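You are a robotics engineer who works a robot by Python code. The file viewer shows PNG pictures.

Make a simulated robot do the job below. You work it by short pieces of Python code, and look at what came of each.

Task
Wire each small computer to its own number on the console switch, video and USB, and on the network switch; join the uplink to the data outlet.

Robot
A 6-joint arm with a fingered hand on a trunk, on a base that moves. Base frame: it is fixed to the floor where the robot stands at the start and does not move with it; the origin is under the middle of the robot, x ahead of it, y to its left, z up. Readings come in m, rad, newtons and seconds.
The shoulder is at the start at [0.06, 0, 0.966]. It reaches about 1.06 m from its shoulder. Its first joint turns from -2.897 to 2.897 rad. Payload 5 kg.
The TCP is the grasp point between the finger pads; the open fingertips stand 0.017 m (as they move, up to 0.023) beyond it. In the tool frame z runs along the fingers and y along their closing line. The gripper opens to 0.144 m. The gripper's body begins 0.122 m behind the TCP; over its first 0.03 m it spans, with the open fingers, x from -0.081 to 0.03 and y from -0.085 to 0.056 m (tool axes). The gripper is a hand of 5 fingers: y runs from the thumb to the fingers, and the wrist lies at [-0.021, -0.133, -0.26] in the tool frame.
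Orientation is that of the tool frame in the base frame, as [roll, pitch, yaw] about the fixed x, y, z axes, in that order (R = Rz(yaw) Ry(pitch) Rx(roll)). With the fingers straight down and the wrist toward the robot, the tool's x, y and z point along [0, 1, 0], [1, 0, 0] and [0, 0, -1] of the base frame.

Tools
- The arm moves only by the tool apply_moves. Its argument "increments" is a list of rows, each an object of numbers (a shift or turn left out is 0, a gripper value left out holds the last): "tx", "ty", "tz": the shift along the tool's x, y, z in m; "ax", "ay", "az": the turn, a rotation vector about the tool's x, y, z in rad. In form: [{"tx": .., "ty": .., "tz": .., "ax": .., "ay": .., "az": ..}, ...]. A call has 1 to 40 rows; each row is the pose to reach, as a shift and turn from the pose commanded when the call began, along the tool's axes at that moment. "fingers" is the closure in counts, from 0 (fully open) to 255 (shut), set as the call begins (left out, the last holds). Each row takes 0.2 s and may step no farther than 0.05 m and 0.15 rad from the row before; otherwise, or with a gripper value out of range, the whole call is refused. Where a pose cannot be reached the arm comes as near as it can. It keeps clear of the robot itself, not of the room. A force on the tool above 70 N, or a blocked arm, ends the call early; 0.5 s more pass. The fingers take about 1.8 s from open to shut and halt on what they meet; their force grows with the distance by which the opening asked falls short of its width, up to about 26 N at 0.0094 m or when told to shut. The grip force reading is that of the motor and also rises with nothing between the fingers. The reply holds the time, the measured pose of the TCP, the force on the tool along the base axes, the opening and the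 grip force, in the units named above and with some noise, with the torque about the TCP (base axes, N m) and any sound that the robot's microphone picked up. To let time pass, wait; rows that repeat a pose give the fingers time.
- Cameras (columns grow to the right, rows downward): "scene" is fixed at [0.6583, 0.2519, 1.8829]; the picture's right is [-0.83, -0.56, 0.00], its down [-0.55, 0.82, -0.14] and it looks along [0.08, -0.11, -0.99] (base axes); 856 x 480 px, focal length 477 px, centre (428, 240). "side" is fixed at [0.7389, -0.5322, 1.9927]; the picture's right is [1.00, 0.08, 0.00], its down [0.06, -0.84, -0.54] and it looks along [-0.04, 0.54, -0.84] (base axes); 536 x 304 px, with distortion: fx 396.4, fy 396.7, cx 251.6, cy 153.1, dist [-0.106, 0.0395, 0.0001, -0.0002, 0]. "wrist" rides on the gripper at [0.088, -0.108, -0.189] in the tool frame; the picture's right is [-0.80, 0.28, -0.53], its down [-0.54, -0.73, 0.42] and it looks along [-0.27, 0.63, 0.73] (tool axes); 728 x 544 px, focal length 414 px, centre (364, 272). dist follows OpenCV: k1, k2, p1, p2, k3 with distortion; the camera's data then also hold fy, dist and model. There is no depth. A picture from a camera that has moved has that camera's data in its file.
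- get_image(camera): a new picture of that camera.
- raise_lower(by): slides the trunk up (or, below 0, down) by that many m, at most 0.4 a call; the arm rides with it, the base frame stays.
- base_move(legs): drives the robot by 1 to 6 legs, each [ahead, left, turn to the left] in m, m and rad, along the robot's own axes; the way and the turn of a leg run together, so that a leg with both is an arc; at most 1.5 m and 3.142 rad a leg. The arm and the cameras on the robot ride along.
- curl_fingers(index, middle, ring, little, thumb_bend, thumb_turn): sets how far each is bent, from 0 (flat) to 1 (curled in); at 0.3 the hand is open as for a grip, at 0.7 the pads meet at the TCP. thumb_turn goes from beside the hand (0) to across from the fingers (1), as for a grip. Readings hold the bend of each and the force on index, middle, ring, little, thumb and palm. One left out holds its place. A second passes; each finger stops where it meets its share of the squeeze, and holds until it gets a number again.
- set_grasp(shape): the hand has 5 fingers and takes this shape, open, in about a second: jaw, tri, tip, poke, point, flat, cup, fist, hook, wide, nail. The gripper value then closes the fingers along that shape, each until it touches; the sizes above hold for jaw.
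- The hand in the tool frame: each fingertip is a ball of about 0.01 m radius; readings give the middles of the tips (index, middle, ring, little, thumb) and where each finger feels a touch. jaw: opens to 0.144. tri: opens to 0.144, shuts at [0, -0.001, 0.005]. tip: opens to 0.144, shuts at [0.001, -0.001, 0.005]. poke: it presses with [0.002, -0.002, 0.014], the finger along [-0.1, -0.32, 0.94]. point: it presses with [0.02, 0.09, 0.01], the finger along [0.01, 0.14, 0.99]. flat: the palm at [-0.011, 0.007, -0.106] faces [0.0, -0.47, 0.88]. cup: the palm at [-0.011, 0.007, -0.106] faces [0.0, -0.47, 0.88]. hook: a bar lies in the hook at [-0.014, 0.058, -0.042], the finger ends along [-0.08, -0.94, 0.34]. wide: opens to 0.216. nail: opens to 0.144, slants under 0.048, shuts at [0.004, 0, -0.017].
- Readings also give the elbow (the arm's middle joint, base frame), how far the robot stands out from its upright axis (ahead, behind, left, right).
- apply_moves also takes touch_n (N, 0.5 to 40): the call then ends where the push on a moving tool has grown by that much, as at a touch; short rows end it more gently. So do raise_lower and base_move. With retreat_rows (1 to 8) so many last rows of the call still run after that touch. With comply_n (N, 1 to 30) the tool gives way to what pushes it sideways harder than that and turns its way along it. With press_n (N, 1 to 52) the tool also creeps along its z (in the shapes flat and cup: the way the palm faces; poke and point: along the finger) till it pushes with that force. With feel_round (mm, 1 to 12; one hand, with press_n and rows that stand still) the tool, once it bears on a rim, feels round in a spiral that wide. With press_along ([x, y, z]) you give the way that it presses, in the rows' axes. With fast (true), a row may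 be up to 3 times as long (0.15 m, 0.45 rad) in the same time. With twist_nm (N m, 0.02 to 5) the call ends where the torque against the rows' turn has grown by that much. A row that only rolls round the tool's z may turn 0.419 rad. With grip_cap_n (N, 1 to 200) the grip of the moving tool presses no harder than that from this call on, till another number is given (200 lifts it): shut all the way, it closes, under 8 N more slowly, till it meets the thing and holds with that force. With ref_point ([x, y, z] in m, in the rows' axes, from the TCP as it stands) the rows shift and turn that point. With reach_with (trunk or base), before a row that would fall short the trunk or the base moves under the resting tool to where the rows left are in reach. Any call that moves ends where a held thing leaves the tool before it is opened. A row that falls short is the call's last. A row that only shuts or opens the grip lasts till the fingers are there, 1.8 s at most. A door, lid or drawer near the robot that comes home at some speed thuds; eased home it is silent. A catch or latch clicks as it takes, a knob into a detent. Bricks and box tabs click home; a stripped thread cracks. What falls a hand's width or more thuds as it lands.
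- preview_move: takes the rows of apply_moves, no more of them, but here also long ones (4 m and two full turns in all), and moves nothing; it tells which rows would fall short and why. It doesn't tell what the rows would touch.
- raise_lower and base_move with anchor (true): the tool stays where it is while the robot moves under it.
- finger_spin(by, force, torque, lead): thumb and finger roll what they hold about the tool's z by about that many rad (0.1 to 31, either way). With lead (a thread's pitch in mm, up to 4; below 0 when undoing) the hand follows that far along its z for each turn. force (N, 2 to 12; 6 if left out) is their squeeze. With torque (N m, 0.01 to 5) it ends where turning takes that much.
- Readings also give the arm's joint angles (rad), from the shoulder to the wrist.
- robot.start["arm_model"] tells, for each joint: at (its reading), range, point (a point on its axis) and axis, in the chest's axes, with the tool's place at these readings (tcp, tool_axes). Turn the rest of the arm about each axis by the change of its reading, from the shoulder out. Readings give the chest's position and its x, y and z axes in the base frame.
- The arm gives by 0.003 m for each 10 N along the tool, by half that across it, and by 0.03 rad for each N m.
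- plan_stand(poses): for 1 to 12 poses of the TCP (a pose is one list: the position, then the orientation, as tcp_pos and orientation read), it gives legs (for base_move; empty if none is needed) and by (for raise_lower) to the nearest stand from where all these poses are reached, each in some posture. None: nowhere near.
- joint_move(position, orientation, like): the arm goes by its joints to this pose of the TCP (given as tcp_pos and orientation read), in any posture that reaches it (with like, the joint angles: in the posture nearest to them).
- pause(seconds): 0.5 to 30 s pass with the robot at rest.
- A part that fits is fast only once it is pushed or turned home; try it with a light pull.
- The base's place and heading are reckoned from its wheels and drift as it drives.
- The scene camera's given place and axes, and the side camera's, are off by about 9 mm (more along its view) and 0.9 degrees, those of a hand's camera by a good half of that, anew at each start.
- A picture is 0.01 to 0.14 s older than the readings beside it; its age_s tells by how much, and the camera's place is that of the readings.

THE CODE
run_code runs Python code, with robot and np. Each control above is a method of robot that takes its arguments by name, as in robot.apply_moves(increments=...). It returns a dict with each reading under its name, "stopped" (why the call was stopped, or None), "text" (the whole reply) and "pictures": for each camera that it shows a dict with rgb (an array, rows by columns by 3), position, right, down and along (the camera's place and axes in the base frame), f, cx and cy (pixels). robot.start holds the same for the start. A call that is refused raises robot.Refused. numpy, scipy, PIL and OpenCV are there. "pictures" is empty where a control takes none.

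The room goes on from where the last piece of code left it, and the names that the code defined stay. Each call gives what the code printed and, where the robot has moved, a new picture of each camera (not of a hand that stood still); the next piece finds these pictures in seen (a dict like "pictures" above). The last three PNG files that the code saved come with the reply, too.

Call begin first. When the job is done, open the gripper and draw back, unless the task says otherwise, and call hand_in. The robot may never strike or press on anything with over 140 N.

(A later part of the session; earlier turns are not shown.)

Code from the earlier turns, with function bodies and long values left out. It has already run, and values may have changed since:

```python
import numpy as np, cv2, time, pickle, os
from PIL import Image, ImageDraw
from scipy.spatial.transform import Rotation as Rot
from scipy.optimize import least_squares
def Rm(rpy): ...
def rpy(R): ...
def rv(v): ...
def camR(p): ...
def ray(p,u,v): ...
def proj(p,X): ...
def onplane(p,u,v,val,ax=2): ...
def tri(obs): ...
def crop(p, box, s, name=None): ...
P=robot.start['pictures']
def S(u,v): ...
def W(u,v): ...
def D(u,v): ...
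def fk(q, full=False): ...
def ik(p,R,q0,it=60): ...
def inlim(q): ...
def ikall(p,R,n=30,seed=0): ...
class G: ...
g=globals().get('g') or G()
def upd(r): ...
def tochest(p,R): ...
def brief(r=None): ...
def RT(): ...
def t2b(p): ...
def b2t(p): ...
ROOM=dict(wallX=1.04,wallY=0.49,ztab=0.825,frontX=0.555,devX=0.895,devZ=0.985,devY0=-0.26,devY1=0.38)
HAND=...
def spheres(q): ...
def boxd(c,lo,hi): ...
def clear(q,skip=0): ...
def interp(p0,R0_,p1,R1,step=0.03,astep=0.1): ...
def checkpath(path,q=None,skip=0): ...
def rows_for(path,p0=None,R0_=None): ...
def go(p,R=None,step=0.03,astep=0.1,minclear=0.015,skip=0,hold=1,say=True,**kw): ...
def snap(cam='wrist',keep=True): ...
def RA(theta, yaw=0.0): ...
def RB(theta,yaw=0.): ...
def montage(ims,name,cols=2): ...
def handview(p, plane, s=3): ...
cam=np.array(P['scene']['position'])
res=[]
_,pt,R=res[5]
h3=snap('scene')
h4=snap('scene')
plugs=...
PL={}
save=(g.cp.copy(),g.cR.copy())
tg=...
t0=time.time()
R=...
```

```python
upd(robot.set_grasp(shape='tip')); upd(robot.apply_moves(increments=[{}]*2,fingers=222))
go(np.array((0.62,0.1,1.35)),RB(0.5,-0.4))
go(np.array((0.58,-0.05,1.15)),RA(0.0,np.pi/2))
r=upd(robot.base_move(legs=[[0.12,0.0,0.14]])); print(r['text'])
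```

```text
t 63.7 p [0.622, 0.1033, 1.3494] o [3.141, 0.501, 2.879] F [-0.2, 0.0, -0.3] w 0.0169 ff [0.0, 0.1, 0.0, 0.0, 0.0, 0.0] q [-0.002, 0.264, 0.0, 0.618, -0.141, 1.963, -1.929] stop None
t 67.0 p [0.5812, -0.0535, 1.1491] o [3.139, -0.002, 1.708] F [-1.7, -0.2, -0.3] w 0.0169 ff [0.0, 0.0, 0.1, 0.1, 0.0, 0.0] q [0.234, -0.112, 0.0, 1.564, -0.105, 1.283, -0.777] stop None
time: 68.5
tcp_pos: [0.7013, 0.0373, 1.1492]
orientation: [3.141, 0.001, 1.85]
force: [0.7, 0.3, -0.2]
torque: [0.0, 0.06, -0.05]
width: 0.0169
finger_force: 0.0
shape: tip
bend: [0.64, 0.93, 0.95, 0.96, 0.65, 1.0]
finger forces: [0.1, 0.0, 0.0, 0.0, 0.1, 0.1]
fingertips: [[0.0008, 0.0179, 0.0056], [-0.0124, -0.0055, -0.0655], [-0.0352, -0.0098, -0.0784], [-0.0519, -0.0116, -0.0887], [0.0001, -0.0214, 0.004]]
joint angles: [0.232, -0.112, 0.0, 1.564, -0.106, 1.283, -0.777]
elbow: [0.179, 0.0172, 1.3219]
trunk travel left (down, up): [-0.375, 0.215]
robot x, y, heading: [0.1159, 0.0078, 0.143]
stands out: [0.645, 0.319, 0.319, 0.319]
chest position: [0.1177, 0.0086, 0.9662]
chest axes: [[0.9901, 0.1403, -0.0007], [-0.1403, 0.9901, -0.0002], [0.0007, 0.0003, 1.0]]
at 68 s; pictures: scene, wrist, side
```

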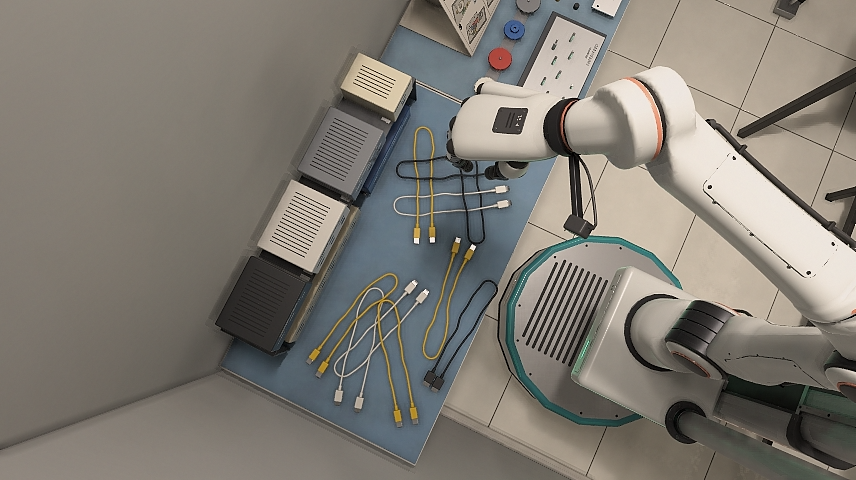

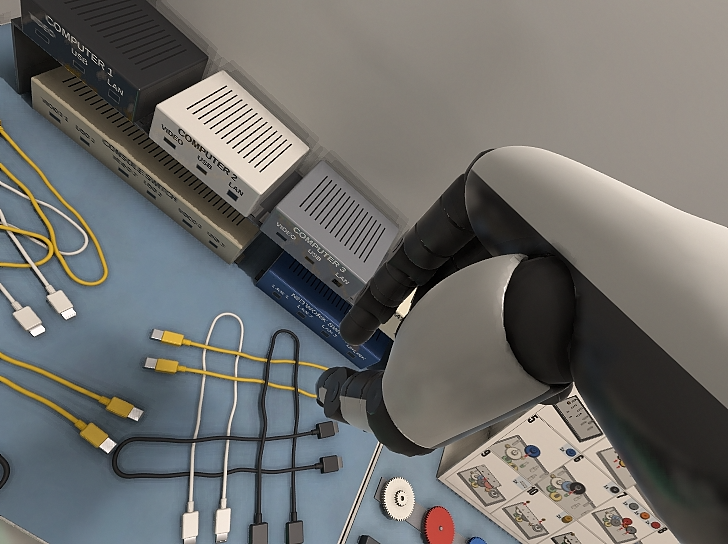

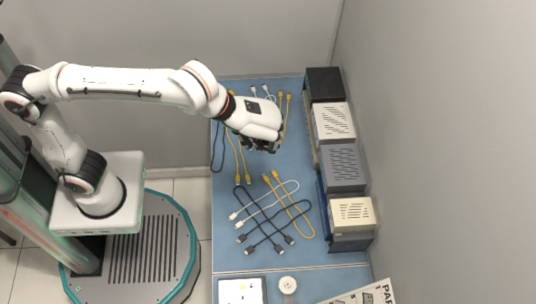

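```python
for k in range(6):
    r=upd(robot.pause(seconds=0.5)); p=snap(keep=False)
    pf,Rf=fk(g.q); pf=g.cR@pf+g.cp
    print(r['tcp_pos'],r['orientation'],r['joint angles'],pf,r['chest position'],g.R.T@(p['position']-g.p),p['position'],p['along'])
```

```text
[0.7012, 0.0371, 1.1494] [3.141, -0.001, 1.85] [0.232, -0.112, 0.0, 1.564, -0.106, 1.281, -0.777] [0.7001 0.0377 1.15  ] [0.1177, 0.0085, 0.9663] [ 0.0886 -0.1093 -0.1891] [0.5717 0.0919 1.3385] [ 0.6777 -0.0827 -0.7307]
[0.7012, 0.0371, 1.1494] [3.141, -0.001, 1.85] [0.232, -0.113, 0.0, 1.566, -0.106, 1.281, -0.777] [0.6995 0.0377 1.1495] [0.1177, 0.0085, 0.9663] [ 0.0886 -0.1094 -0.1891] [0.5716 0.0919 1.3385] [ 0.6777 -0.0827 -0.7307]
[0.7012, 0.0371, 1.1494] [3.141, -0.001, 1.85] [0.232, -0.112, 0.0, 1.564, -0.106, 1.281, -0.777] [0.7001 0.0377 1.15  ] [0.1177, 0.0085, 0.9663] [ 0.0886 -0.1094 -0.1891] [0.5716 0.0919 1.3385] [ 0.6777 -0.0827 -0.7307]
[0.7012, 0.0371, 1.1494] [3.141, -0.001, 1.85] [0.232, -0.112, 0.0, 1.564, -0.106, 1.281, -0.777] [0.7001 0.0377 1.15  ] [0.1177, 0.0085, 0.9663] [ 0.0886 -0.1094 -0.1891] [0.5716 0.0919 1.3385] [ 0.6777 -0.0827 -0.7308]
[0.7012, 0.0371, 1.1494] [3.141, -0.001, 1.85] [0.232, -0.112, 0.0, 1.564, -0.106, 1.281, -0.777] [0.7001 0.0377 1.15  ] [0.1177, 0.0085, 0.9663] [ 0.0886 -0.1094 -0.1891] [0.5716 0.0919 1.3385] [ 0.6777 -0.0827 -0.7307]
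[0.7012, 0.0371, 1.1494] [3.141, -0.001, 1.85] [0.232, -0.112, 0.0, 1.564, -0.106, 1.281, -0.777] [0.7001 0.0377 1.15  ] [0.1177, 0.0085, 0.9663] [ 0.0886 -0.1094 -0.1891] [0.5716 0.0919 1.3385] [ 0.6777 -0.0828 -0.7307]
at 72 s; pictures: scene, wrist, side
```

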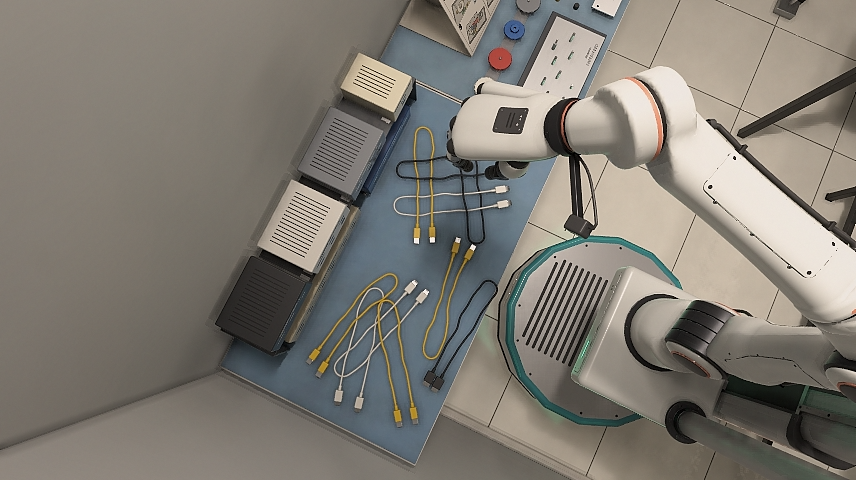

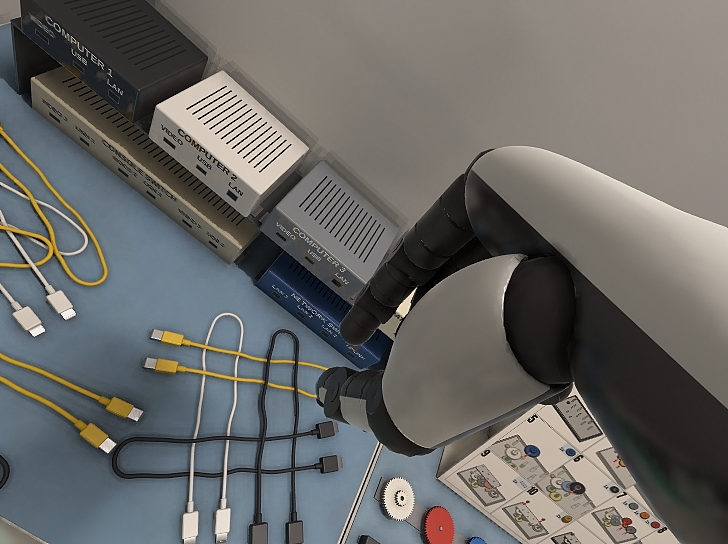

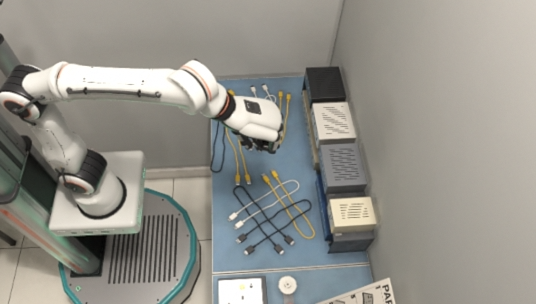

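```python
def look(pt,R,**kw):
    go(t2b(pt),R,say=False,**kw); upd(robot.pause(seconds=0.5)); return snap()
g.cal0=len(g.pics); snap()
H=np.pi/2
poses=[((0.72,-0.2,1.0),RA(0,H)),((0.78,-0.2,0.95),RA(-0.2,H-0.2)),((0.78,-0.05,0.95),RA(0,H)),((0.78,0.1,0.95),RA(0,H)),((0.76,0.22,0.97),RA(0.1,H)),
 ((0.78,0.22,0.93),RB(0.4,-0.9)),((0.80,0.1,0.93),RB(0.7,-0.8)),((0.80,-0.03,0.93),RB(0.7,-0.8)),((0.78,-0.17,0.93),RB(0.6,-0.9)),((0.76,-0.24,0.99),RB(0.6,-0.9)),
 ((0.78,-0.1,1.03),RB(0.8,-0.8)),((0.78,0.05,1.03),RB(0.8,-0.8)),((0.78,0.2,1.03),RB(0.8,-0.8)),
 ((0.76,0.1,1.0),RA(0.1,1.2)),((0.8,0.2,0.95),RA(0.4,0.5)),((0.8,0.05,0.93),RA(0.5,0.4)),((0.8,-0.1,0.93),RA(0.5,0.4)),((0.8,-0.2,0.93),RA(0.55,0.2)),
 ((0.83,-0.1,0.93),RA(0.55,0.0)),((0.83,0.05,0.93),RA(0.55,0.0)),((0.83,0.18,0.93),RA(0.55,0.0))]
for pt,R in poses:
    try: look(pt,R)
    except RuntimeError as e: print(pt,e)
brief()
cal=g.pics[g.cal0:]; print(len(cal))
sm=[Image.fromarray(p['rgb']).resize((485,362)) for p in cal]
montage(sm[:12],'a.png',4); montage(sm[12:],'b.png',4)
```

```text
t 123.0 p [0.7969, 0.2941, 0.9292] o [-3.14, -0.548, 0.143] F [0.07, 0.19, 0.21] w 0.0169 ff [0.0, 0.0, 0.1, 0.1, 0.0, 0.0] q [-0.571, 0.48, 0.0, 1.48, -1.311, 1.525, 2.185] stop None
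22
at 123 s; pictures: scene, wrist, side, a.png, b.png
```

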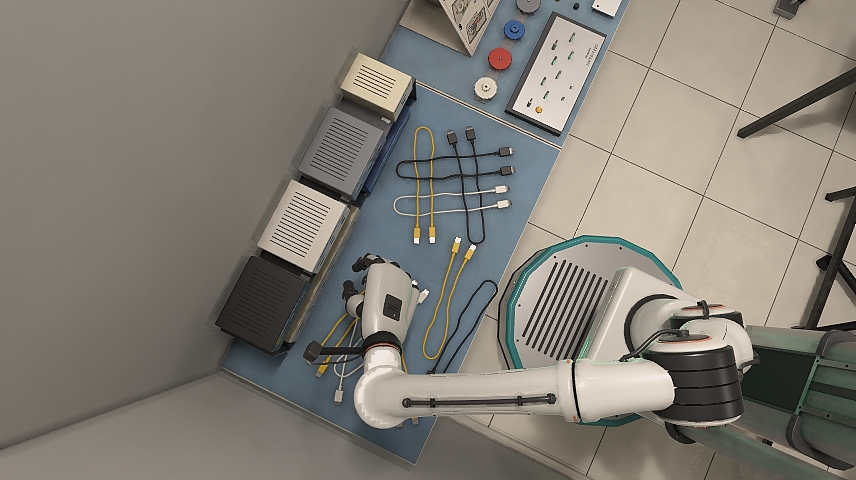

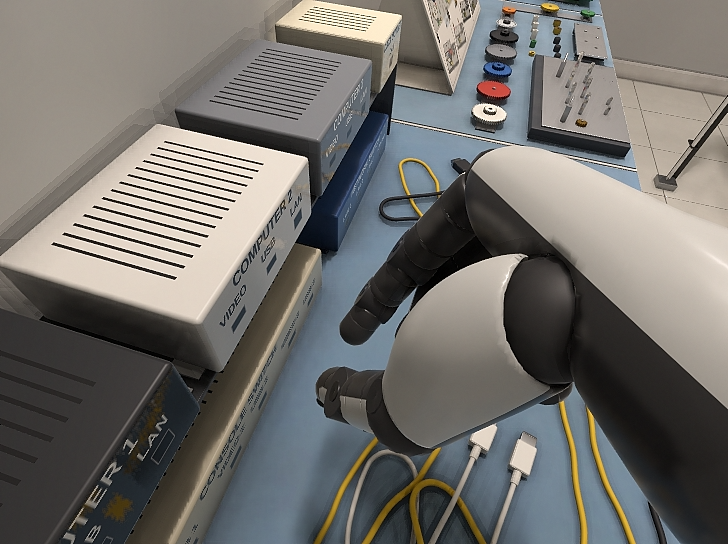

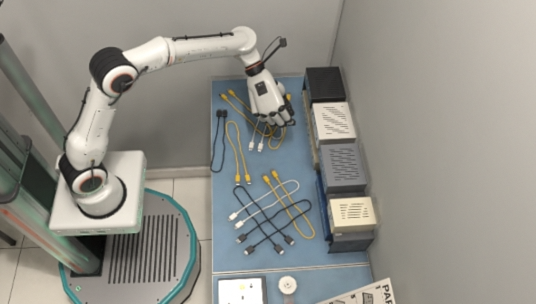

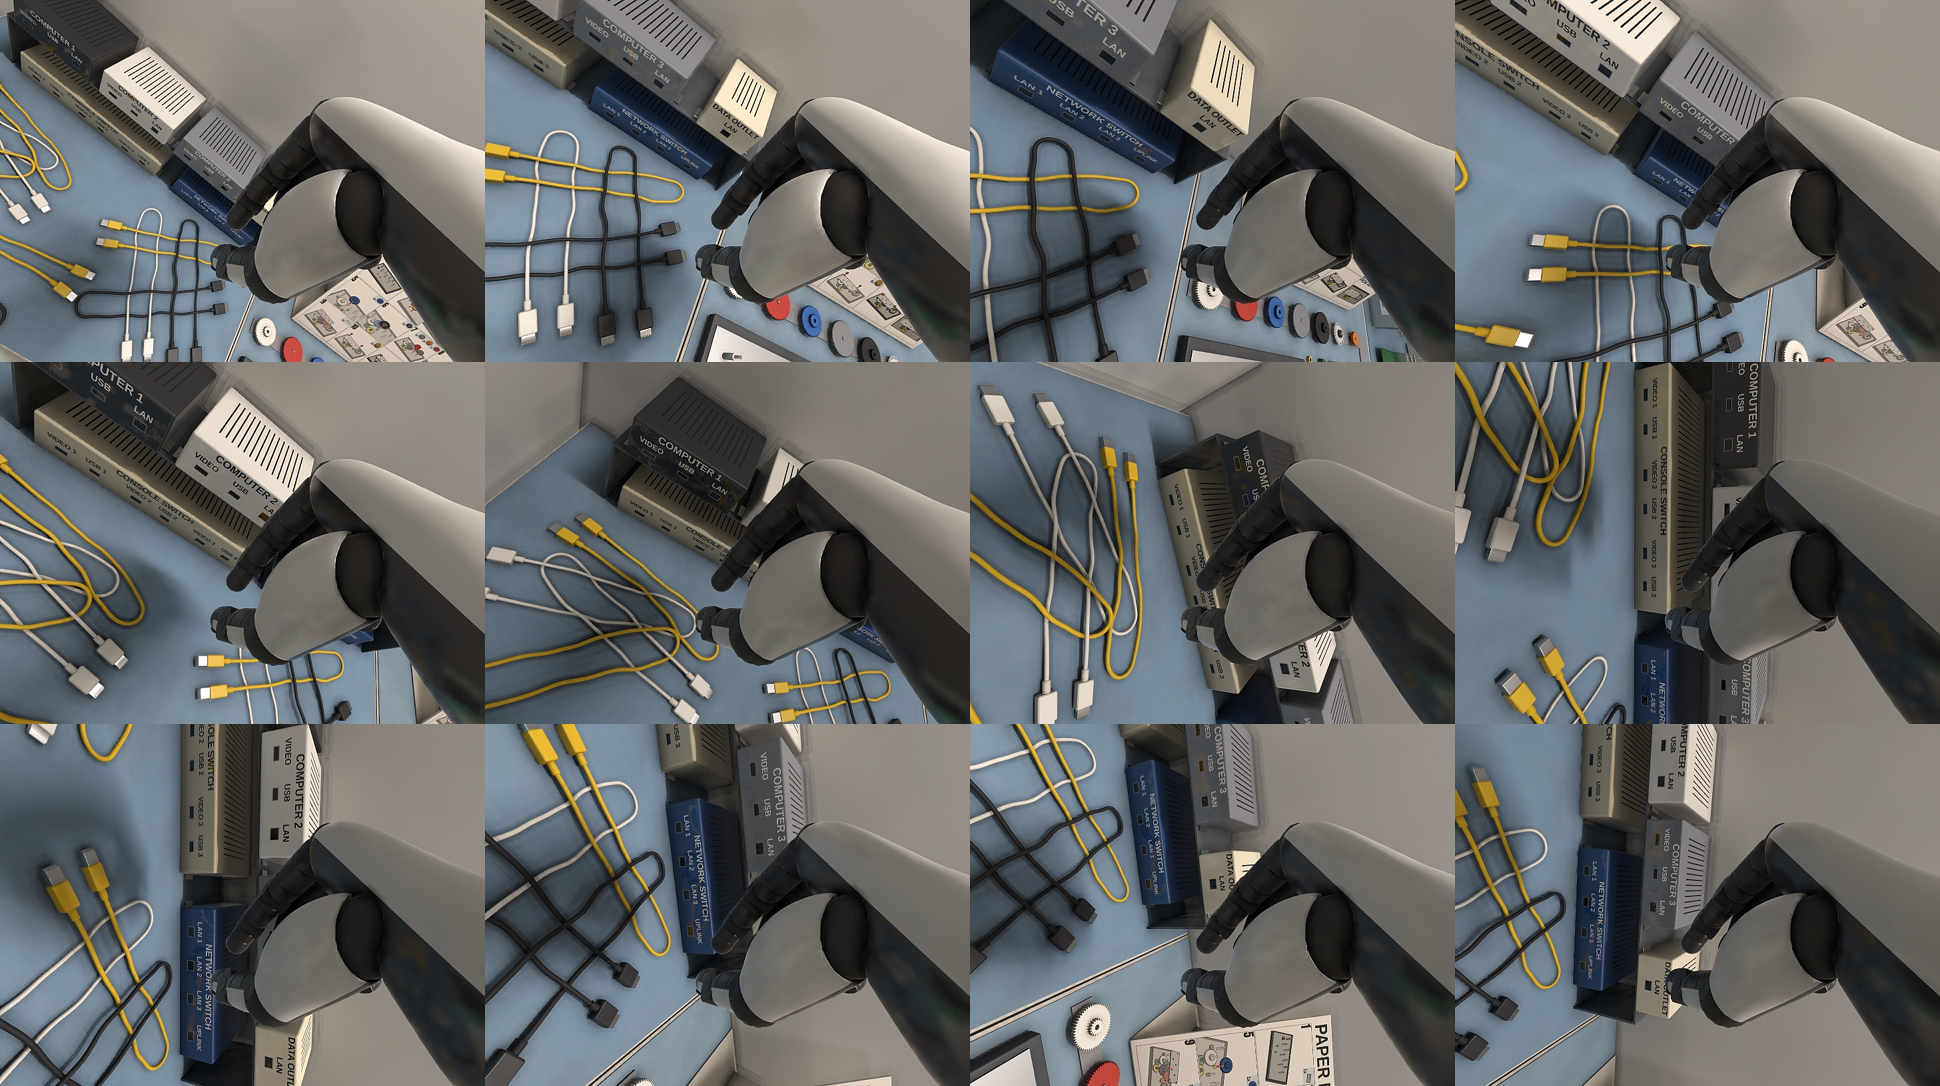

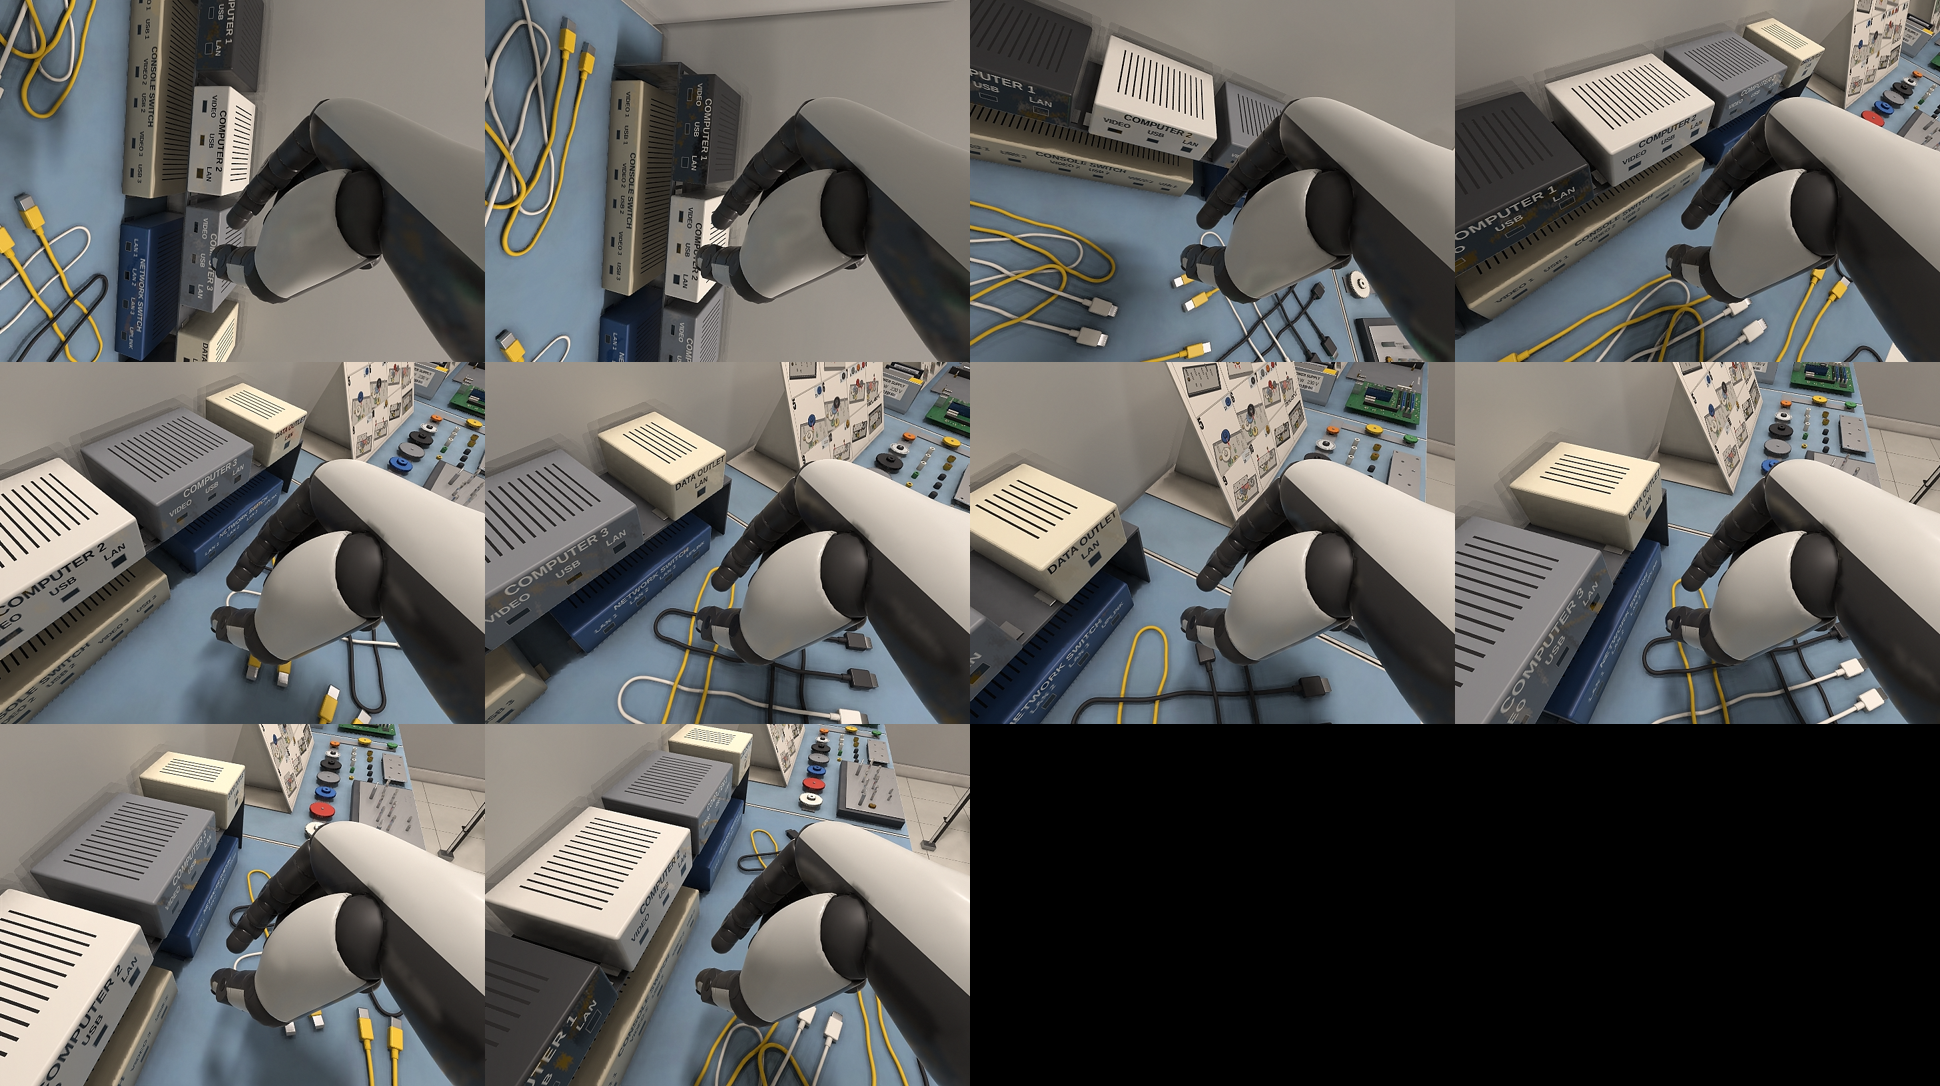

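```python
# nominal tool->camera transform, averaged over the readings
tc=np.mean([p['tR'].T@(p['position']-p['tp']) for p in cal],0)
Rc=Rot.from_matrix([p['tR'].T@Rot.from_matrix(camR(p)).as_matrix() for p in cal]).mean().as_matrix()
print(tc,np.std([p['tR'].T@(p['position']-p['tp']) for p in cal],0),Rc)
g.tc=tc; g.Rc=Rc
HM=np.full((544,728),255,np.uint8)
cv2.fillPoly(HM,[np.array([(305,378),(335,315),(395,230),(460,168),(478,142),(545,140),(728,208),(728,544),(645,544),(570,412),(500,438),(410,468),(308,425)])],0)
sift=cv2.SIFT_create(contrastThreshold=0.015)
F=[]
for p in cal:
    gr=cv2.cvtColor(p['rgb'],cv2.COLOR_RGB2GRAY); gr=cv2.resize(gr,None,fx=2,fy=2,interpolation=cv2.INTER_CUBIC)
    k,d=sift.detectAndCompute(gr,cv2.resize(HM,None,fx=2,fy=2))
    F.append((np.array([[(a.pt[0]-0.25+0.5)/2,(a.pt[1]-0.25+0.5)/2] for a in k]),np.sqrt(d/d.sum(1,keepdims=True)),np.array([a.size/2 for a in k])))
print([len(f[0]) for f in F])
def dirs(p,uv): 
    d=np.c_[(uv[:,0]-364)/414.4,(uv[:,1]-272)/414.4,np.ones(len(uv))]@camR(p).T; return d/np.linalg.norm(d,axis=1,keepdims=True)
M=[]
for i in range(len(cal)):
    for j in range(i+1,len(cal)):
        S_=F[i][1]@F[j][1].T; a=S_.argmax(1); s2=np.sort(S_,1)[:,-2:]; dd=np.sqrt(np.maximum(2-2*s2,0))
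        ok=(dd[:,1]<0.75*dd[:,0])&(S_.argmax(0)[a]==np.arange(len(a)))&(F[i][2]<12)
        ii=np.where(ok)[0]; jj=a[ii]
        if not len(ii): continue
        d1=dirs(cal[i],F[i][0][ii]); d2=dirs(cal[j],F[j][0][jj]); b=cal[j]['position']-cal[i]['position']
        n=np.cross(d1,d2); nn=np.linalg.norm(n,axis=1); gap=np.abs(n@b)/nn
        s=np.einsum('ij,ij->i',np.cross(b,d2),n)/nn**2
        for x,y,gp,ss in zip(ii,jj,gap,s):
            if gp<0.008 and 0.1<ss<0.9: M.append((i,j,*F[i][0][x],*F[j][0][y]))
M=np.array(M); print(len(M))
CP=np.array([p['position'] for p in cal]); CR=np.array([Rot.from_matrix(camR(p)).as_matrix() for p in cal])
def epi(x,M=M):
    P_=CP+CR@x[:3]; R_=CR@rv(x[3:6]); f=414.4+x[6]; cx=364+x[7]; cy=272+x[8]
    i=M[:,0].astype(int); j=M[:,1].astype(int)
    d1=np.einsum('nij,nj->ni',R_[i],np.c_[(M[:,2]-cx)/f,(M[:,3]-cy)/f,np.ones(len(M))]); d2=np.einsum('nij,nj->ni',R_[j],np.c_[(M[:,4]-cx)/f,(M[:,5]-cy)/f,np.ones(len(M))])
    b=P_[j]-P_[i]; l1=np.cross(b,d1); l2=np.cross(b,d2); e=np.einsum('ij,ij->i',l1,d2)
    a=np.einsum('nji,nj->ni',R_[j],l1)[:,:2]; c=np.einsum('nji,nj->ni',R_[i],l2)[:,:2]
    return f*e/np.sqrt((a**2).sum(1)+(c**2).sum(1))
for free in (6,9):
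    x=np.zeros(free)
    for fs in (2,0.4):
        s=least_squares(lambda x:epi(np.r_[x,np.zeros(9-free)]),x,loss='cauchy',f_scale=fs,x_scale=[1e-3]*6+[1]*(free-6)); x=s.x
    print(x,np.median(np.abs(s.fun)),np.median(np.abs(epi(np.zeros(9)))))
    if free==6: x6=x.copy()
```

```text
[ 0.0877 -0.1078 -0.1898] [0.0011 0.0009 0.0011] [[-0.7962 -0.5428 -0.2672]
 [ 0.2843 -0.7256  0.6266]
 [-0.534   0.4229  0.7321]]
[7799, 6454, 5531, 5810, 5263, 4683, 3725, 4768, 5453, 5247, 6751, 5675, 6272, 5074, 5869, 8647, 8929, 8142, 7603, 8467, 7487, 7673]
9274
[ 0.0057  0.0011 -0.0052 -0.0084  0.0029 -0.0095] 0.6349218351860715 1.4499851633988103
[ 0.0058  0.001  -0.0054 -0.0079  0.0034 -0.0095  0.1677  0.3503 -0.3554] 0.6363481710782717 1.4499851633988103
at 123 s; pictures: none, as the robot has not moved
```

```python
N=len(cal)
def epi2(P_,R_,M,f=414.4,cx=364,cy=272,k1=0):
    i=M[:,0].astype(int); j=M[:,1].astype(int)
    def nd(u,v):
        a=np.c_[(u-cx)/f,(v-cy)/f]; a=a*(1+k1*(a**2).sum(1,keepdims=True)); return np.c_[a,np.ones(len(a))]
    d1=np.einsum('nij,nj->ni',R_[i],nd(M[:,2],M[:,3])); d2=np.einsum('nij,nj->ni',R_[j],nd(M[:,4],M[:,5]))
    b=P_[j]-P_[i]; l1=np.cross(b,d1); l2=np.cross(b,d2); e=np.einsum('ij,ij->i',l1,d2)
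    a=np.einsum('nji,nj->ni',R_[j],l1)[:,:2]; c=np.einsum('nji,nj->ni',R_[i],l2)[:,:2]
    return f*e/np.sqrt((a**2).sum(1)+(c**2).sum(1))
TP=np.array([p['tp'] for p in cal]); TR=np.array([p['tR'] for p in cal])
CP2=TP+TR@tc; CR2=TR@Rc
for nm,(cp,cr) in dict(cam=(CP,CR),tcp=(CP2,CR2)).items():
    s=least_squares(lambda x:epi2(cp+cr@x[:3],cr@rv(x[3:6]),M),x6,loss='cauchy',f_scale=0.5,x_scale=1e-3); print(nm,s.x,np.median(np.abs(s.fun)))
def f(x):
    d=x[10:].reshape(N,6)
    P_=CP+CR@x[:3]+d[:,:3]; R_=rv(d[:,3:])@CR@rv(x[3:6])
    e=epi2(P_,R_,M,414.4+x[6]*1000,364+x[7]*1000,272+x[8]*1000,x[9])
    e=np.sign(e)*0.4*np.sqrt(np.log1p((e/0.4)**2))
    return np.r_[e,(d/[0.001,0.001,0.001,0.002,0.002,0.002]).ravel()*0.3]
s=least_squares(f,np.r_[x6,np.zeros(4+6*N)],x_scale=1e-3,max_nfev=40); x=s.x
print(x[:10],np.median(np.abs(s.fun[:len(M)])))
d=x[10:].reshape(N,6)
for k in range(N): print(k,(d[k]*1000).round(1),'tcp-cam',((CP2[k]-CP[k])*1000).round(1),(Rot.from_matrix(CR2[k]@CR[k].T).as_rotvec()*1000).round(1),((M[:,0]==k)|(M[:,1]==k)).sum())
```

```text
cam [ 0.0056  0.0011 -0.0051 -0.0085  0.0029 -0.0095] 0.6365596588543472
tcp [ 0.0029  0.003  -0.0017 -0.0039  0.008  -0.0064] 0.5579675930696084
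[ 0.0039  0.0019 -0.0043 -0.0066  0.006  -0.0079  0.0009 -0.0004 -0.     -0.0002] 0.15690021602677498
0 [-0.9 -0.2  0.   0.6 -1.2 -1.6] tcp-cam [ 1.8 -0.4  0.7] [ 0.2  1.9 -1.1] 634
1 [-0.2  1.   0.  -0.8  1.  -0.3] tcp-cam [-0.7  1.3 -0.8] [-1.1 -0.9  0.9] 902
2 [ 0.9  0.5 -0.1  0.  -0.3 -0.4] tcp-cam [0.3 2.  0.6] [-1.5 -1.6 -0.6] 805
3 [-0.2  0.9 -0.9 -0.1 -2.2  0.2] tcp-cam [ 0.1  0.8 -0.6] [-1.  -1.8  1.3] 718
4 [ 0.9 -0.3  0.2  0.5  0.7 -0.2] tcp-cam [0.1 0.2 0.4] [-1.  -0.1 -1.9] 944
5 [-0.4 -1.   1.7  0.1 -1.9  0.4] tcp-cam [-0.6 -0.6  1.1] [-0.9 -2.   1.2] 653
6 [ 0.2  0.5  0.7  0.5 -0.1 -0.8] tcp-cam [ 1.3 -1.2  0.9] [0.5 0.4 0. ] 568
7 [ 0.   0.5 -0.4  0.7 -2.2 -0.4] tcp-cam [0.2 2.2 0.3] [ 0.3 -0.8 -0.1] 1056
8 [-0.6 -0.8  0.8 -0.3  1.7  1. ] tcp-cam [-1.7 -0.8 -0.3] [ 1.  -1.6  1.2] 1122
9 [ 0.2 -0.   0.5  0.8 -1.2 -0.8] tcp-cam [0.5 1.8 0.3] [-0.8 -0.7 -0.5] 728
10 [-0.6 -0.6  0.9 -0.1  2.   0.3] tcp-cam [-0.9 -0.2  0.1] [-1.5 -0.   2.5] 825
11 [-0.   0.1  0.5 -0.8  0.2 -1.3] tcp-cam [-0.1 -0.3  0.9] [-1.   1.8 -1.7] 1339
12 [ 0.5 -0.4 -0.4 -0.1  1.2  0.5] tcp-cam [-0.3 -0.5 -2.6] [-0.4 -2.6  1.8] 1550
13 [-0.7 -0.3 -0.3  0.2 -0.9 -1.2] tcp-cam [-0.7 -1.5 -0.4] [-0.4  0.9  0.7] 1038
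14 [ 0.6  0.8 -0.9  1.1  1.  -0.2] tcp-cam [ 0.6  0.  -1.9] [ 0.4  1.2 -0.3] 703
15 [ 0.3 -0.2 -1.6 -0.1 -1.7  0.9] tcp-cam [ 0.5 -0.7 -2.1] [1.9 1.4 1.4] 576
16 [-1.   0.6 -0.7 -0.   0.3 -0.9] tcp-cam [-1.1  0.4 -0.4] [ 1.1 -1.3 -1.6] 861
17 [ 1.3 -0.  -0.6  0.3  0.9  0.9] tcp-cam [-0.   0.2 -0.9] [ 1.  -1.9  0.3] 1046
18 [-0.1 -0.4 -0.6  0.  -0.1  1.8] tcp-cam [ 0.8  0.7 -1.5] [0.9 1.3 0.5] 706
19 [ 0.  -0.6 -0.  -0.7  1.4  0.5] tcp-cam [-1.4 -0.7  0.7] [-0.5 -2.8 -1.3] 727
20 [ 1.  -0.3  1.1 -0.2  1.   0.2] tcp-cam [-0.4  0.1  1.8] [ 1.1 -1.3 -0.9] 612
21 [-1.3  0.3 -0.  -0.2 -0.5  0.9] tcp-cam [-2.4 -0.5 -0.5] [ 1.9 -1.6  1.6] 435
at 123 s; pictures: none, as the robot has not moved
```

```python
def f(x):
    d=x[10:].reshape(N,6)
    Pn=CP+d[:,:3]; Rn=rv(d[:,3:])@CR
    P_=Pn+Rn@x[:3]; R_=Rn@rv(x[3:6])
    e=epi2(P_,R_,Mg,414.4+x[6]*1000,364+x[7]*1000,272+x[8]*1000,0)
    e=np.sign(e)*0.3*np.sqrt(np.log1p((e/0.3)**2))
    d2=np.c_[Pn-CP2,Rot.from_matrix(Rn@CR2.transpose(0,2,1)).as_rotvec()]
    sg=np.array([0.001,0.001,0.001,0.0015,0.0015,0.0015])
    return np.r_[e,(d/sg).ravel()*0.25,(d2/sg).ravel()*0.25,x[6:10]*1000*[1,0.5,0.5,1]]
Mg=M[np.abs(s.fun[:len(M)])<0.55]; print(len(Mg))
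s2=least_squares(f,x,x_scale=1e-3,max_nfev=40); xx=s2.x; print(xx[:10]*1000,np.median(np.abs(s2.fun[:len(Mg)])))
J=s2.jac; print('sd',np.sqrt(np.diag(np.linalg.inv(J.T@J))[:9])*0.22*1000)
d=xx[10:].reshape(N,6); Pn=CP+d[:,:3]; Rn=rv(d[:,3:])@CR; P_=Pn+Rn@xx[:3]; R_=Rn@rv(xx[3:6])
K=(414.4+xx[6]*1000,364+xx[7]*1000,272+xx[8]*1000)
i=Mg[:,0].astype(int); j=Mg[:,1].astype(int)
def nd(R,u,v):
    d=np.einsum('nij,nj->ni',R,np.c_[(u-K[1])/K[0],(v-K[2])/K[0],np.ones(len(u))]); return d/np.linalg.norm(d,axis=1,keepdims=True)
d1=nd(R_[i],Mg[:,2],Mg[:,3]); d2=nd(R_[j],Mg[:,4],Mg[:,5]); b=P_[j]-P_[i]; n=np.cross(d1,d2); nn=np.linalg.norm(n,axis=1)
X=P_[i]+d1*(np.einsum('ij,ij->i',np.cross(b,d2),n)/nn**2)[:,None]
ok=(nn>0.2)&(np.abs(s2.fun[:len(Mg)])<0.3); XT=b2t(X[ok]); print(ok.sum())
import matplotlib; matplotlib.use('Agg'); import matplotlib.pyplot as plt
fig,ax=plt.subplots(2,1,figsize=(16,12))
m=(XT[:,0]>0.85)&(XT[:,0]<0.95)&(XT[:,2]>0.83)&(XT[:,2]<0.97)
ax[0].scatter(XT[m,1],XT[m,0],c=XT[m,2],s=5); ax[0].grid(); ax[0].set_xlim(0.4,-0.3); ax[0].set_ylim(0.88,0.93)
m=(XT[:,1]>-0.28)&(XT[:,0]>0.55)&(XT[:,0]<1.08)
ax[1].scatter(XT[m,0],XT[m,2],c=XT[m,1],s=4); ax[1].grid(); ax[1].set_ylim(0.8,1.0)
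plt.tight_layout(); plt.savefig('a.png',dpi=90)
```

```text
7988
[ 3.6456  2.3269 -3.3923 -5.8791  6.8314 -9.0128  0.2985 -0.1456  0.0518 -0.    ] 0.12571435240958054
sd [0.3193 0.207  0.6151 0.4315 0.3636 0.6744 0.1442 0.1349 0.1038]
4663
Traceback (most recent call last):
  File "code18", line 22, in <module>
    import matplotlib; matplotlib.use('Agg'); import matplotlib.pyplot as plt
    ^^^^^^^^^^^^^^^^^
ModuleNotFoundError: No module named 'matplotlib'
at 123 s; pictures: none, as the robot has not moved
```

```python
g.K=K
# camera in the tool frame (true), and correction of the given camera pose
g.dct=xx[:3].copy(); g.dcr=rv(xx[3:6]); g.tcT=tc+Rc@g.dct; g.RcT=Rc@g.dcr
def setcam(p,P_,R_):
    p['position']=P_; p['right'],p['down'],p['along']=R_.T; p['f']=g.K[0]; p['cx']=g.K[1]-0.5; p['cy']=g.K[2]-0.5   # pixel-index coordinates
for k,p in enumerate(cal):
    p['raw']=(CP[k].copy(),CR[k].copy()); setcam(p,P_[k],R_[k])
def scat(xs,ys,xl,yl,W=1500,Hh=450,tx=0.05,ty=0.01):
    im=np.full((Hh,W,3),255,np.uint8)
    fx=lambda x:int((x-xl[0])/(xl[1]-xl[0])*W); fy=lambda y:int(Hh-(y-yl[0])/(yl[1]-yl[0])*Hh)
    for v in np.arange(np.ceil(min(xl)/tx)*tx,max(xl),tx): cv2.line(im,(fx(v),0),(fx(v),Hh),(200,200,200)); cv2.putText(im,'%.3f'%v,(fx(v),12),0,0.4,(0,0,0))
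    for v in np.arange(np.ceil(min(yl)/ty)*ty,max(yl),ty): cv2.line(im,(0,fy(v)),(W,fy(v)),(200,200,200)); cv2.putText(im,'%.3f'%v,(0,fy(v)),0,0.4,(0,0,0))
    for x_,y_ in zip(xs,ys): cv2.circle(im,(fx(x_),fy(y_)),1,(255,0,0),-1)
    return im
m1=(XT[:,2]>0.835)&(XT[:,2]<0.885); m2=(XT[:,2]>0.9)&(XT[:,2]<0.97); m3=(XT[:,1]>-0.28)
montage([scat(XT[m1,1],XT[m1,0],(0.4,-0.3),(0.88,0.93),Hh=300),scat(XT[m2,1],XT[m2,0],(0.4,-0.3),(0.88,0.93),Hh=300)],'a.png',1)
Image.fromarray(scat(XT[m3,0],XT[m3,2],(0.55,1.08),(0.8,1.0),Hh=600)).save('b.png')
```

```text
at 123 s; pictures: a.png, b.png
```

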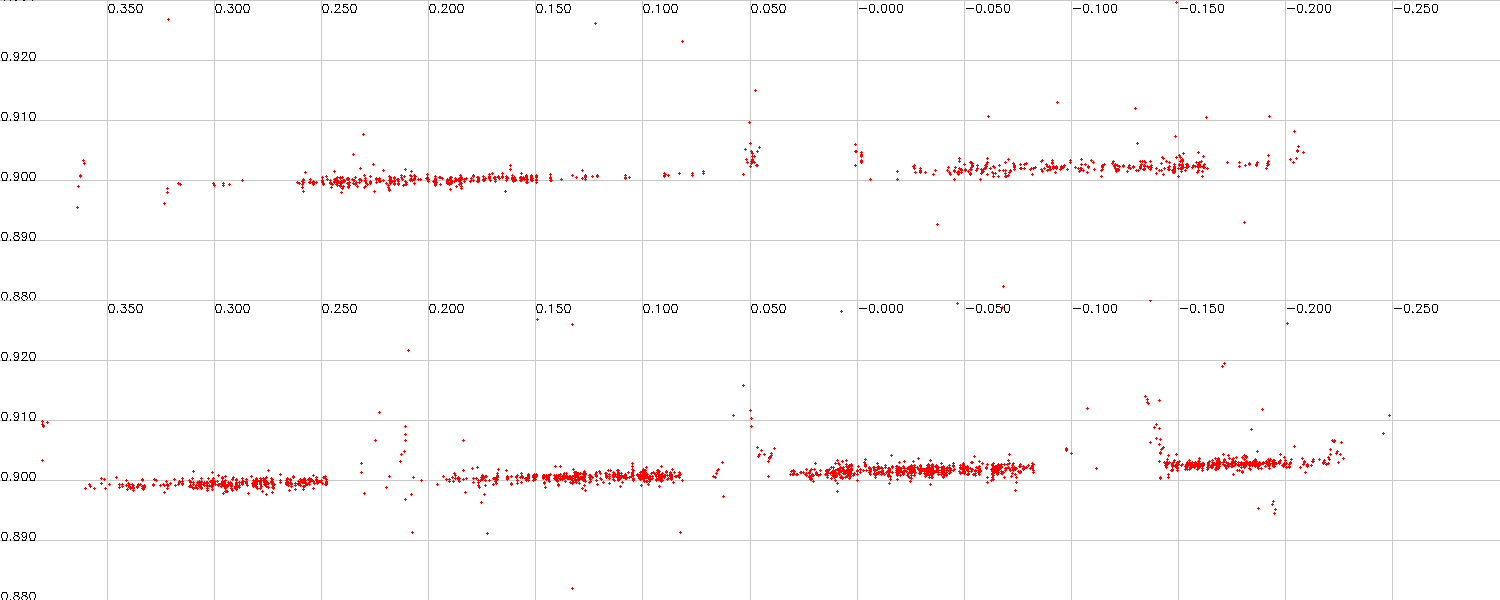

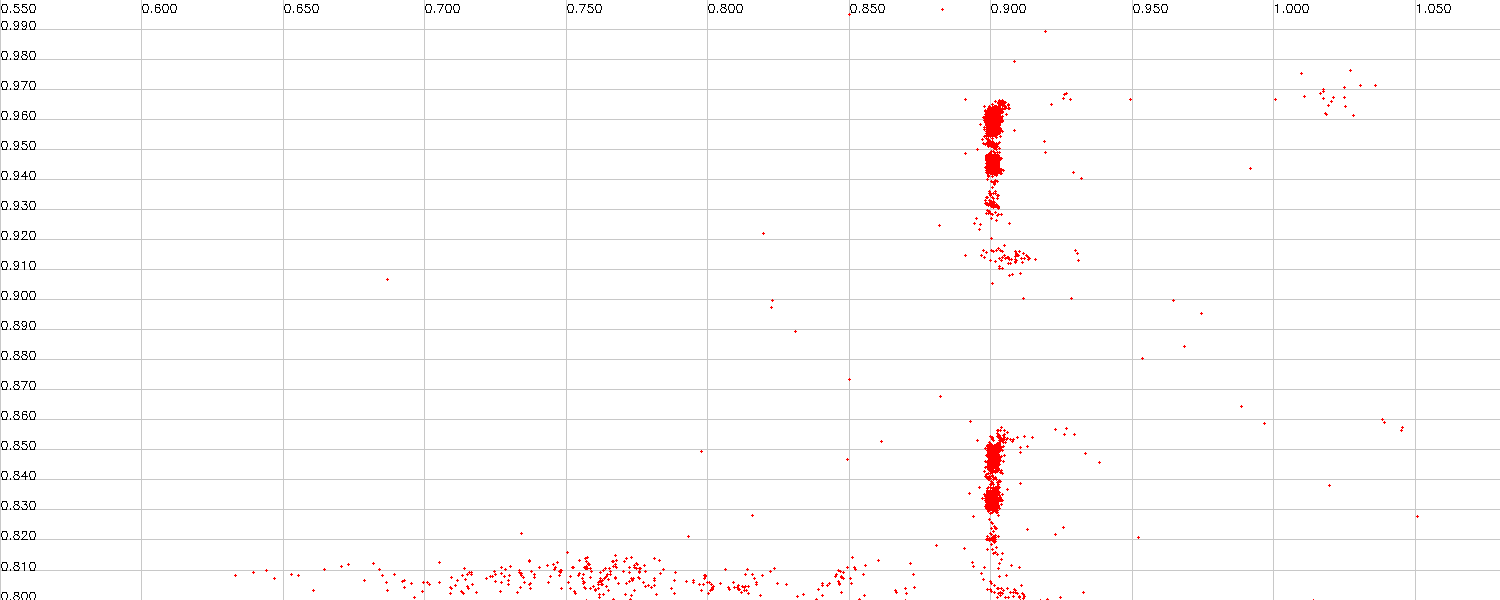

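```python
m=(np.abs(XT[:,0]-0.901)<0.004)&(XT[:,2]>0.815)&(XT[:,2]<0.962)
s=least_squares(lambda c:XT[m,0]-c[0]-c[1]*XT[m,1]-c[2]*(XT[m,2]-0.9),[0.9,0,0],loss='cauchy',f_scale=0.0004); print(s.x,np.median(np.abs(s.fun)))
Xb=t2b(XT); g.psi+=-s.x[1]; g.org=RT()@np.array([s.x[0]-0.9,0,0]); XT=b2t(Xb); print(np.degrees(g.psi),g.org,np.median(XT[m,0]))
ROOM.update(ztab=0.802,devX=0.899,devZ=0.97)
RES=0.00025; Y0,Y1,Z0,Z1=0.40,-0.26,0.975,0.795
YY,ZZ=np.meshgrid(np.arange(Y0,Y1,-RES),np.arange(Z0,Z1,-RES)); FP=t2b(np.stack([np.full_like(YY,0.9),YY,ZZ],-1))
def ortho(p,FP=FP,mask=HM):
    uv=proj(p,FP).astype(np.float32); im=cv2.remap(p['rgb'],uv[...,0],uv[...,1],cv2.INTER_CUBIC)
    v=FP-p['position']; dist=np.linalg.norm(v,axis=-1)
    ok=(cv2.remap(mask,uv[...,0],uv[...,1],cv2.INTER_NEAREST)>0)&(v@p['along']>0.02)
    return im,ok,v,dist
acc=0;ws=0
for p in cal:
    im,ok,v,dist=ortho(p); cosi=(v@RT()[:,0])/dist; w=ok*(cosi/dist)**6
    acc=acc+im*w[...,None]; ws=ws+w
MAP=(acc/(ws[...,None]+1e-9)).astype(np.uint8); print(MAP.shape)
def gridmap(im):
    im=(255*(im/255.)**0.7).astype(np.uint8).copy()
    for y in np.arange(0.4,-0.26,-0.05):
        x=int((Y0-y)/RES); cv2.line(im,(x,300),(x,330),(255,0,0)); cv2.putText(im,'%.2f'%y,(x,345),0,0.5,(255,0,0))
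    for z in np.arange(0.96,0.79,-0.02):
        y=int((Z0-z)/RES); cv2.line(im,(0,y),(20,y),(255,0,0)); cv2.putText(im,'%.2f'%z,(20,y),0,0.5,(255,0,0))
    return im
G_=gridmap(MAP); Image.fromarray(G_[:,:1500]).save('a.png'); Image.fromarray(G_[:,1200:]).save('b.png')
```

```text
[ 0.9013 -0.0068  0.0005] 0.0002934154558295769
8.38786532614381 [0.0013 0.0002 0.    ] 0.899983492774652
(720, 2640, 3)
at 123 s; pictures: a.png, b.png
```

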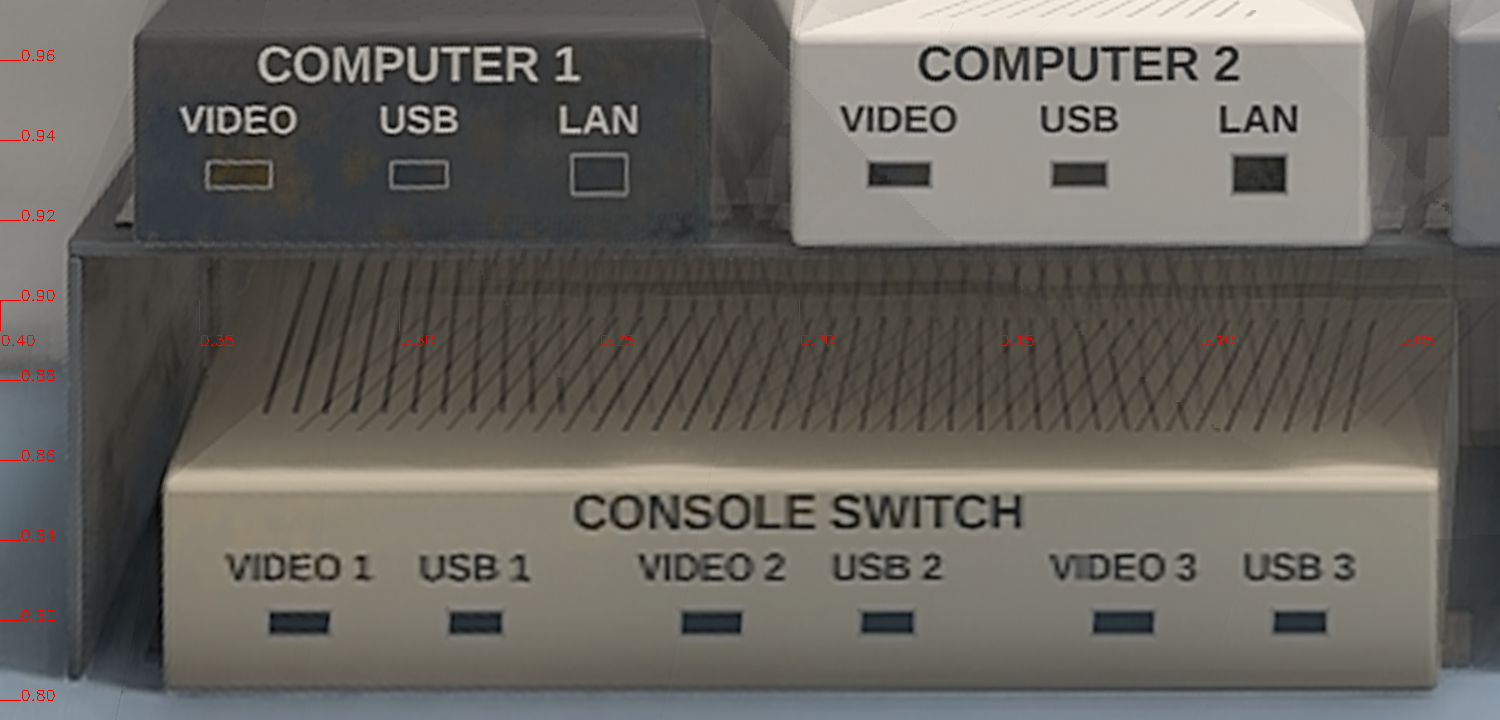

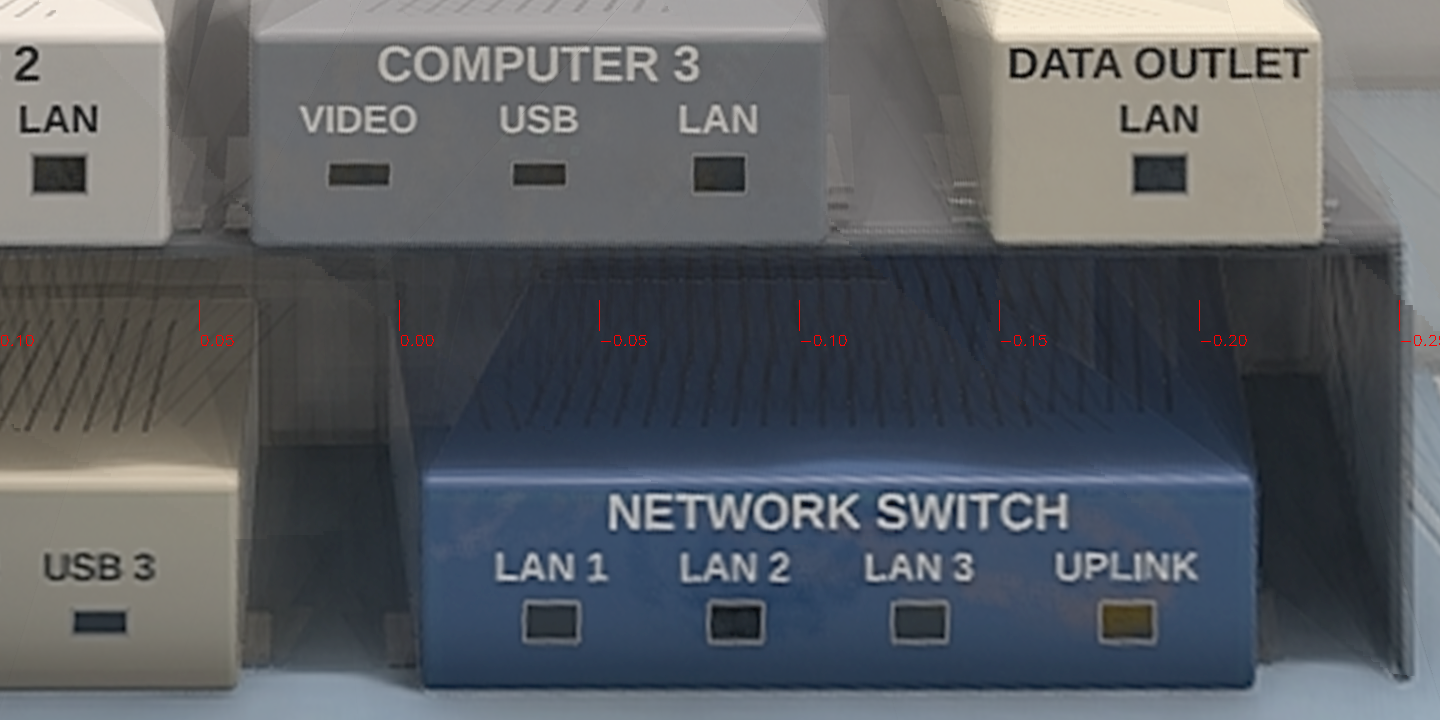

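```python
ZU,ZL=0.9314,0.8194
PORT={'C1V':(0.3401,ZU),'C1U':(0.2952,ZU),'C1L':(0.2502,ZU),'C2V':(0.1751,ZU),'C2U':(0.1301,ZU),'C2L':(0.0851,ZU),'C3V':(0.0101,ZU),'C3U':(-0.0349,ZU),'C3L':(-0.0799,ZU),'OUT':(-0.190,ZU),
'V1':(0.3251,ZL),'U1':(0.2811,ZL),'V2':(0.2221,ZL),'U2':(0.1781,ZL),'V3':(0.1191,ZL),'U3':(0.0751,ZL),'L1':(-0.038,ZL),'L2':(-0.084,ZL),'L3':(-0.130,ZL),'UP':(-0.182,ZL)}
def gam(im,gm=0.7): return (255*(np.asarray(im)/255.)**gm).astype(np.uint8)
montage([gam(crop(cal[7],(40,380,260,544),3.4)),gam(crop(cal[7],(0,150,220,314),3.4)),gam(crop(cal[9],(0,290,280,500),2.67)),gam(crop(g.pics[2],(0,200,280,410),2.67))],'a.png')
montage([gam(crop(cal[2],(30,380,300,544),2.8)),gam(crop(cal[6],(0,10,270,174),2.8)),gam(crop(cal[4],(20,380,290,544),2.8)),gam(crop(g.pics[4],(0,0,270,164),2.8))],'b.png')
```

```text
at 123 s; pictures: a.png, b.png
```

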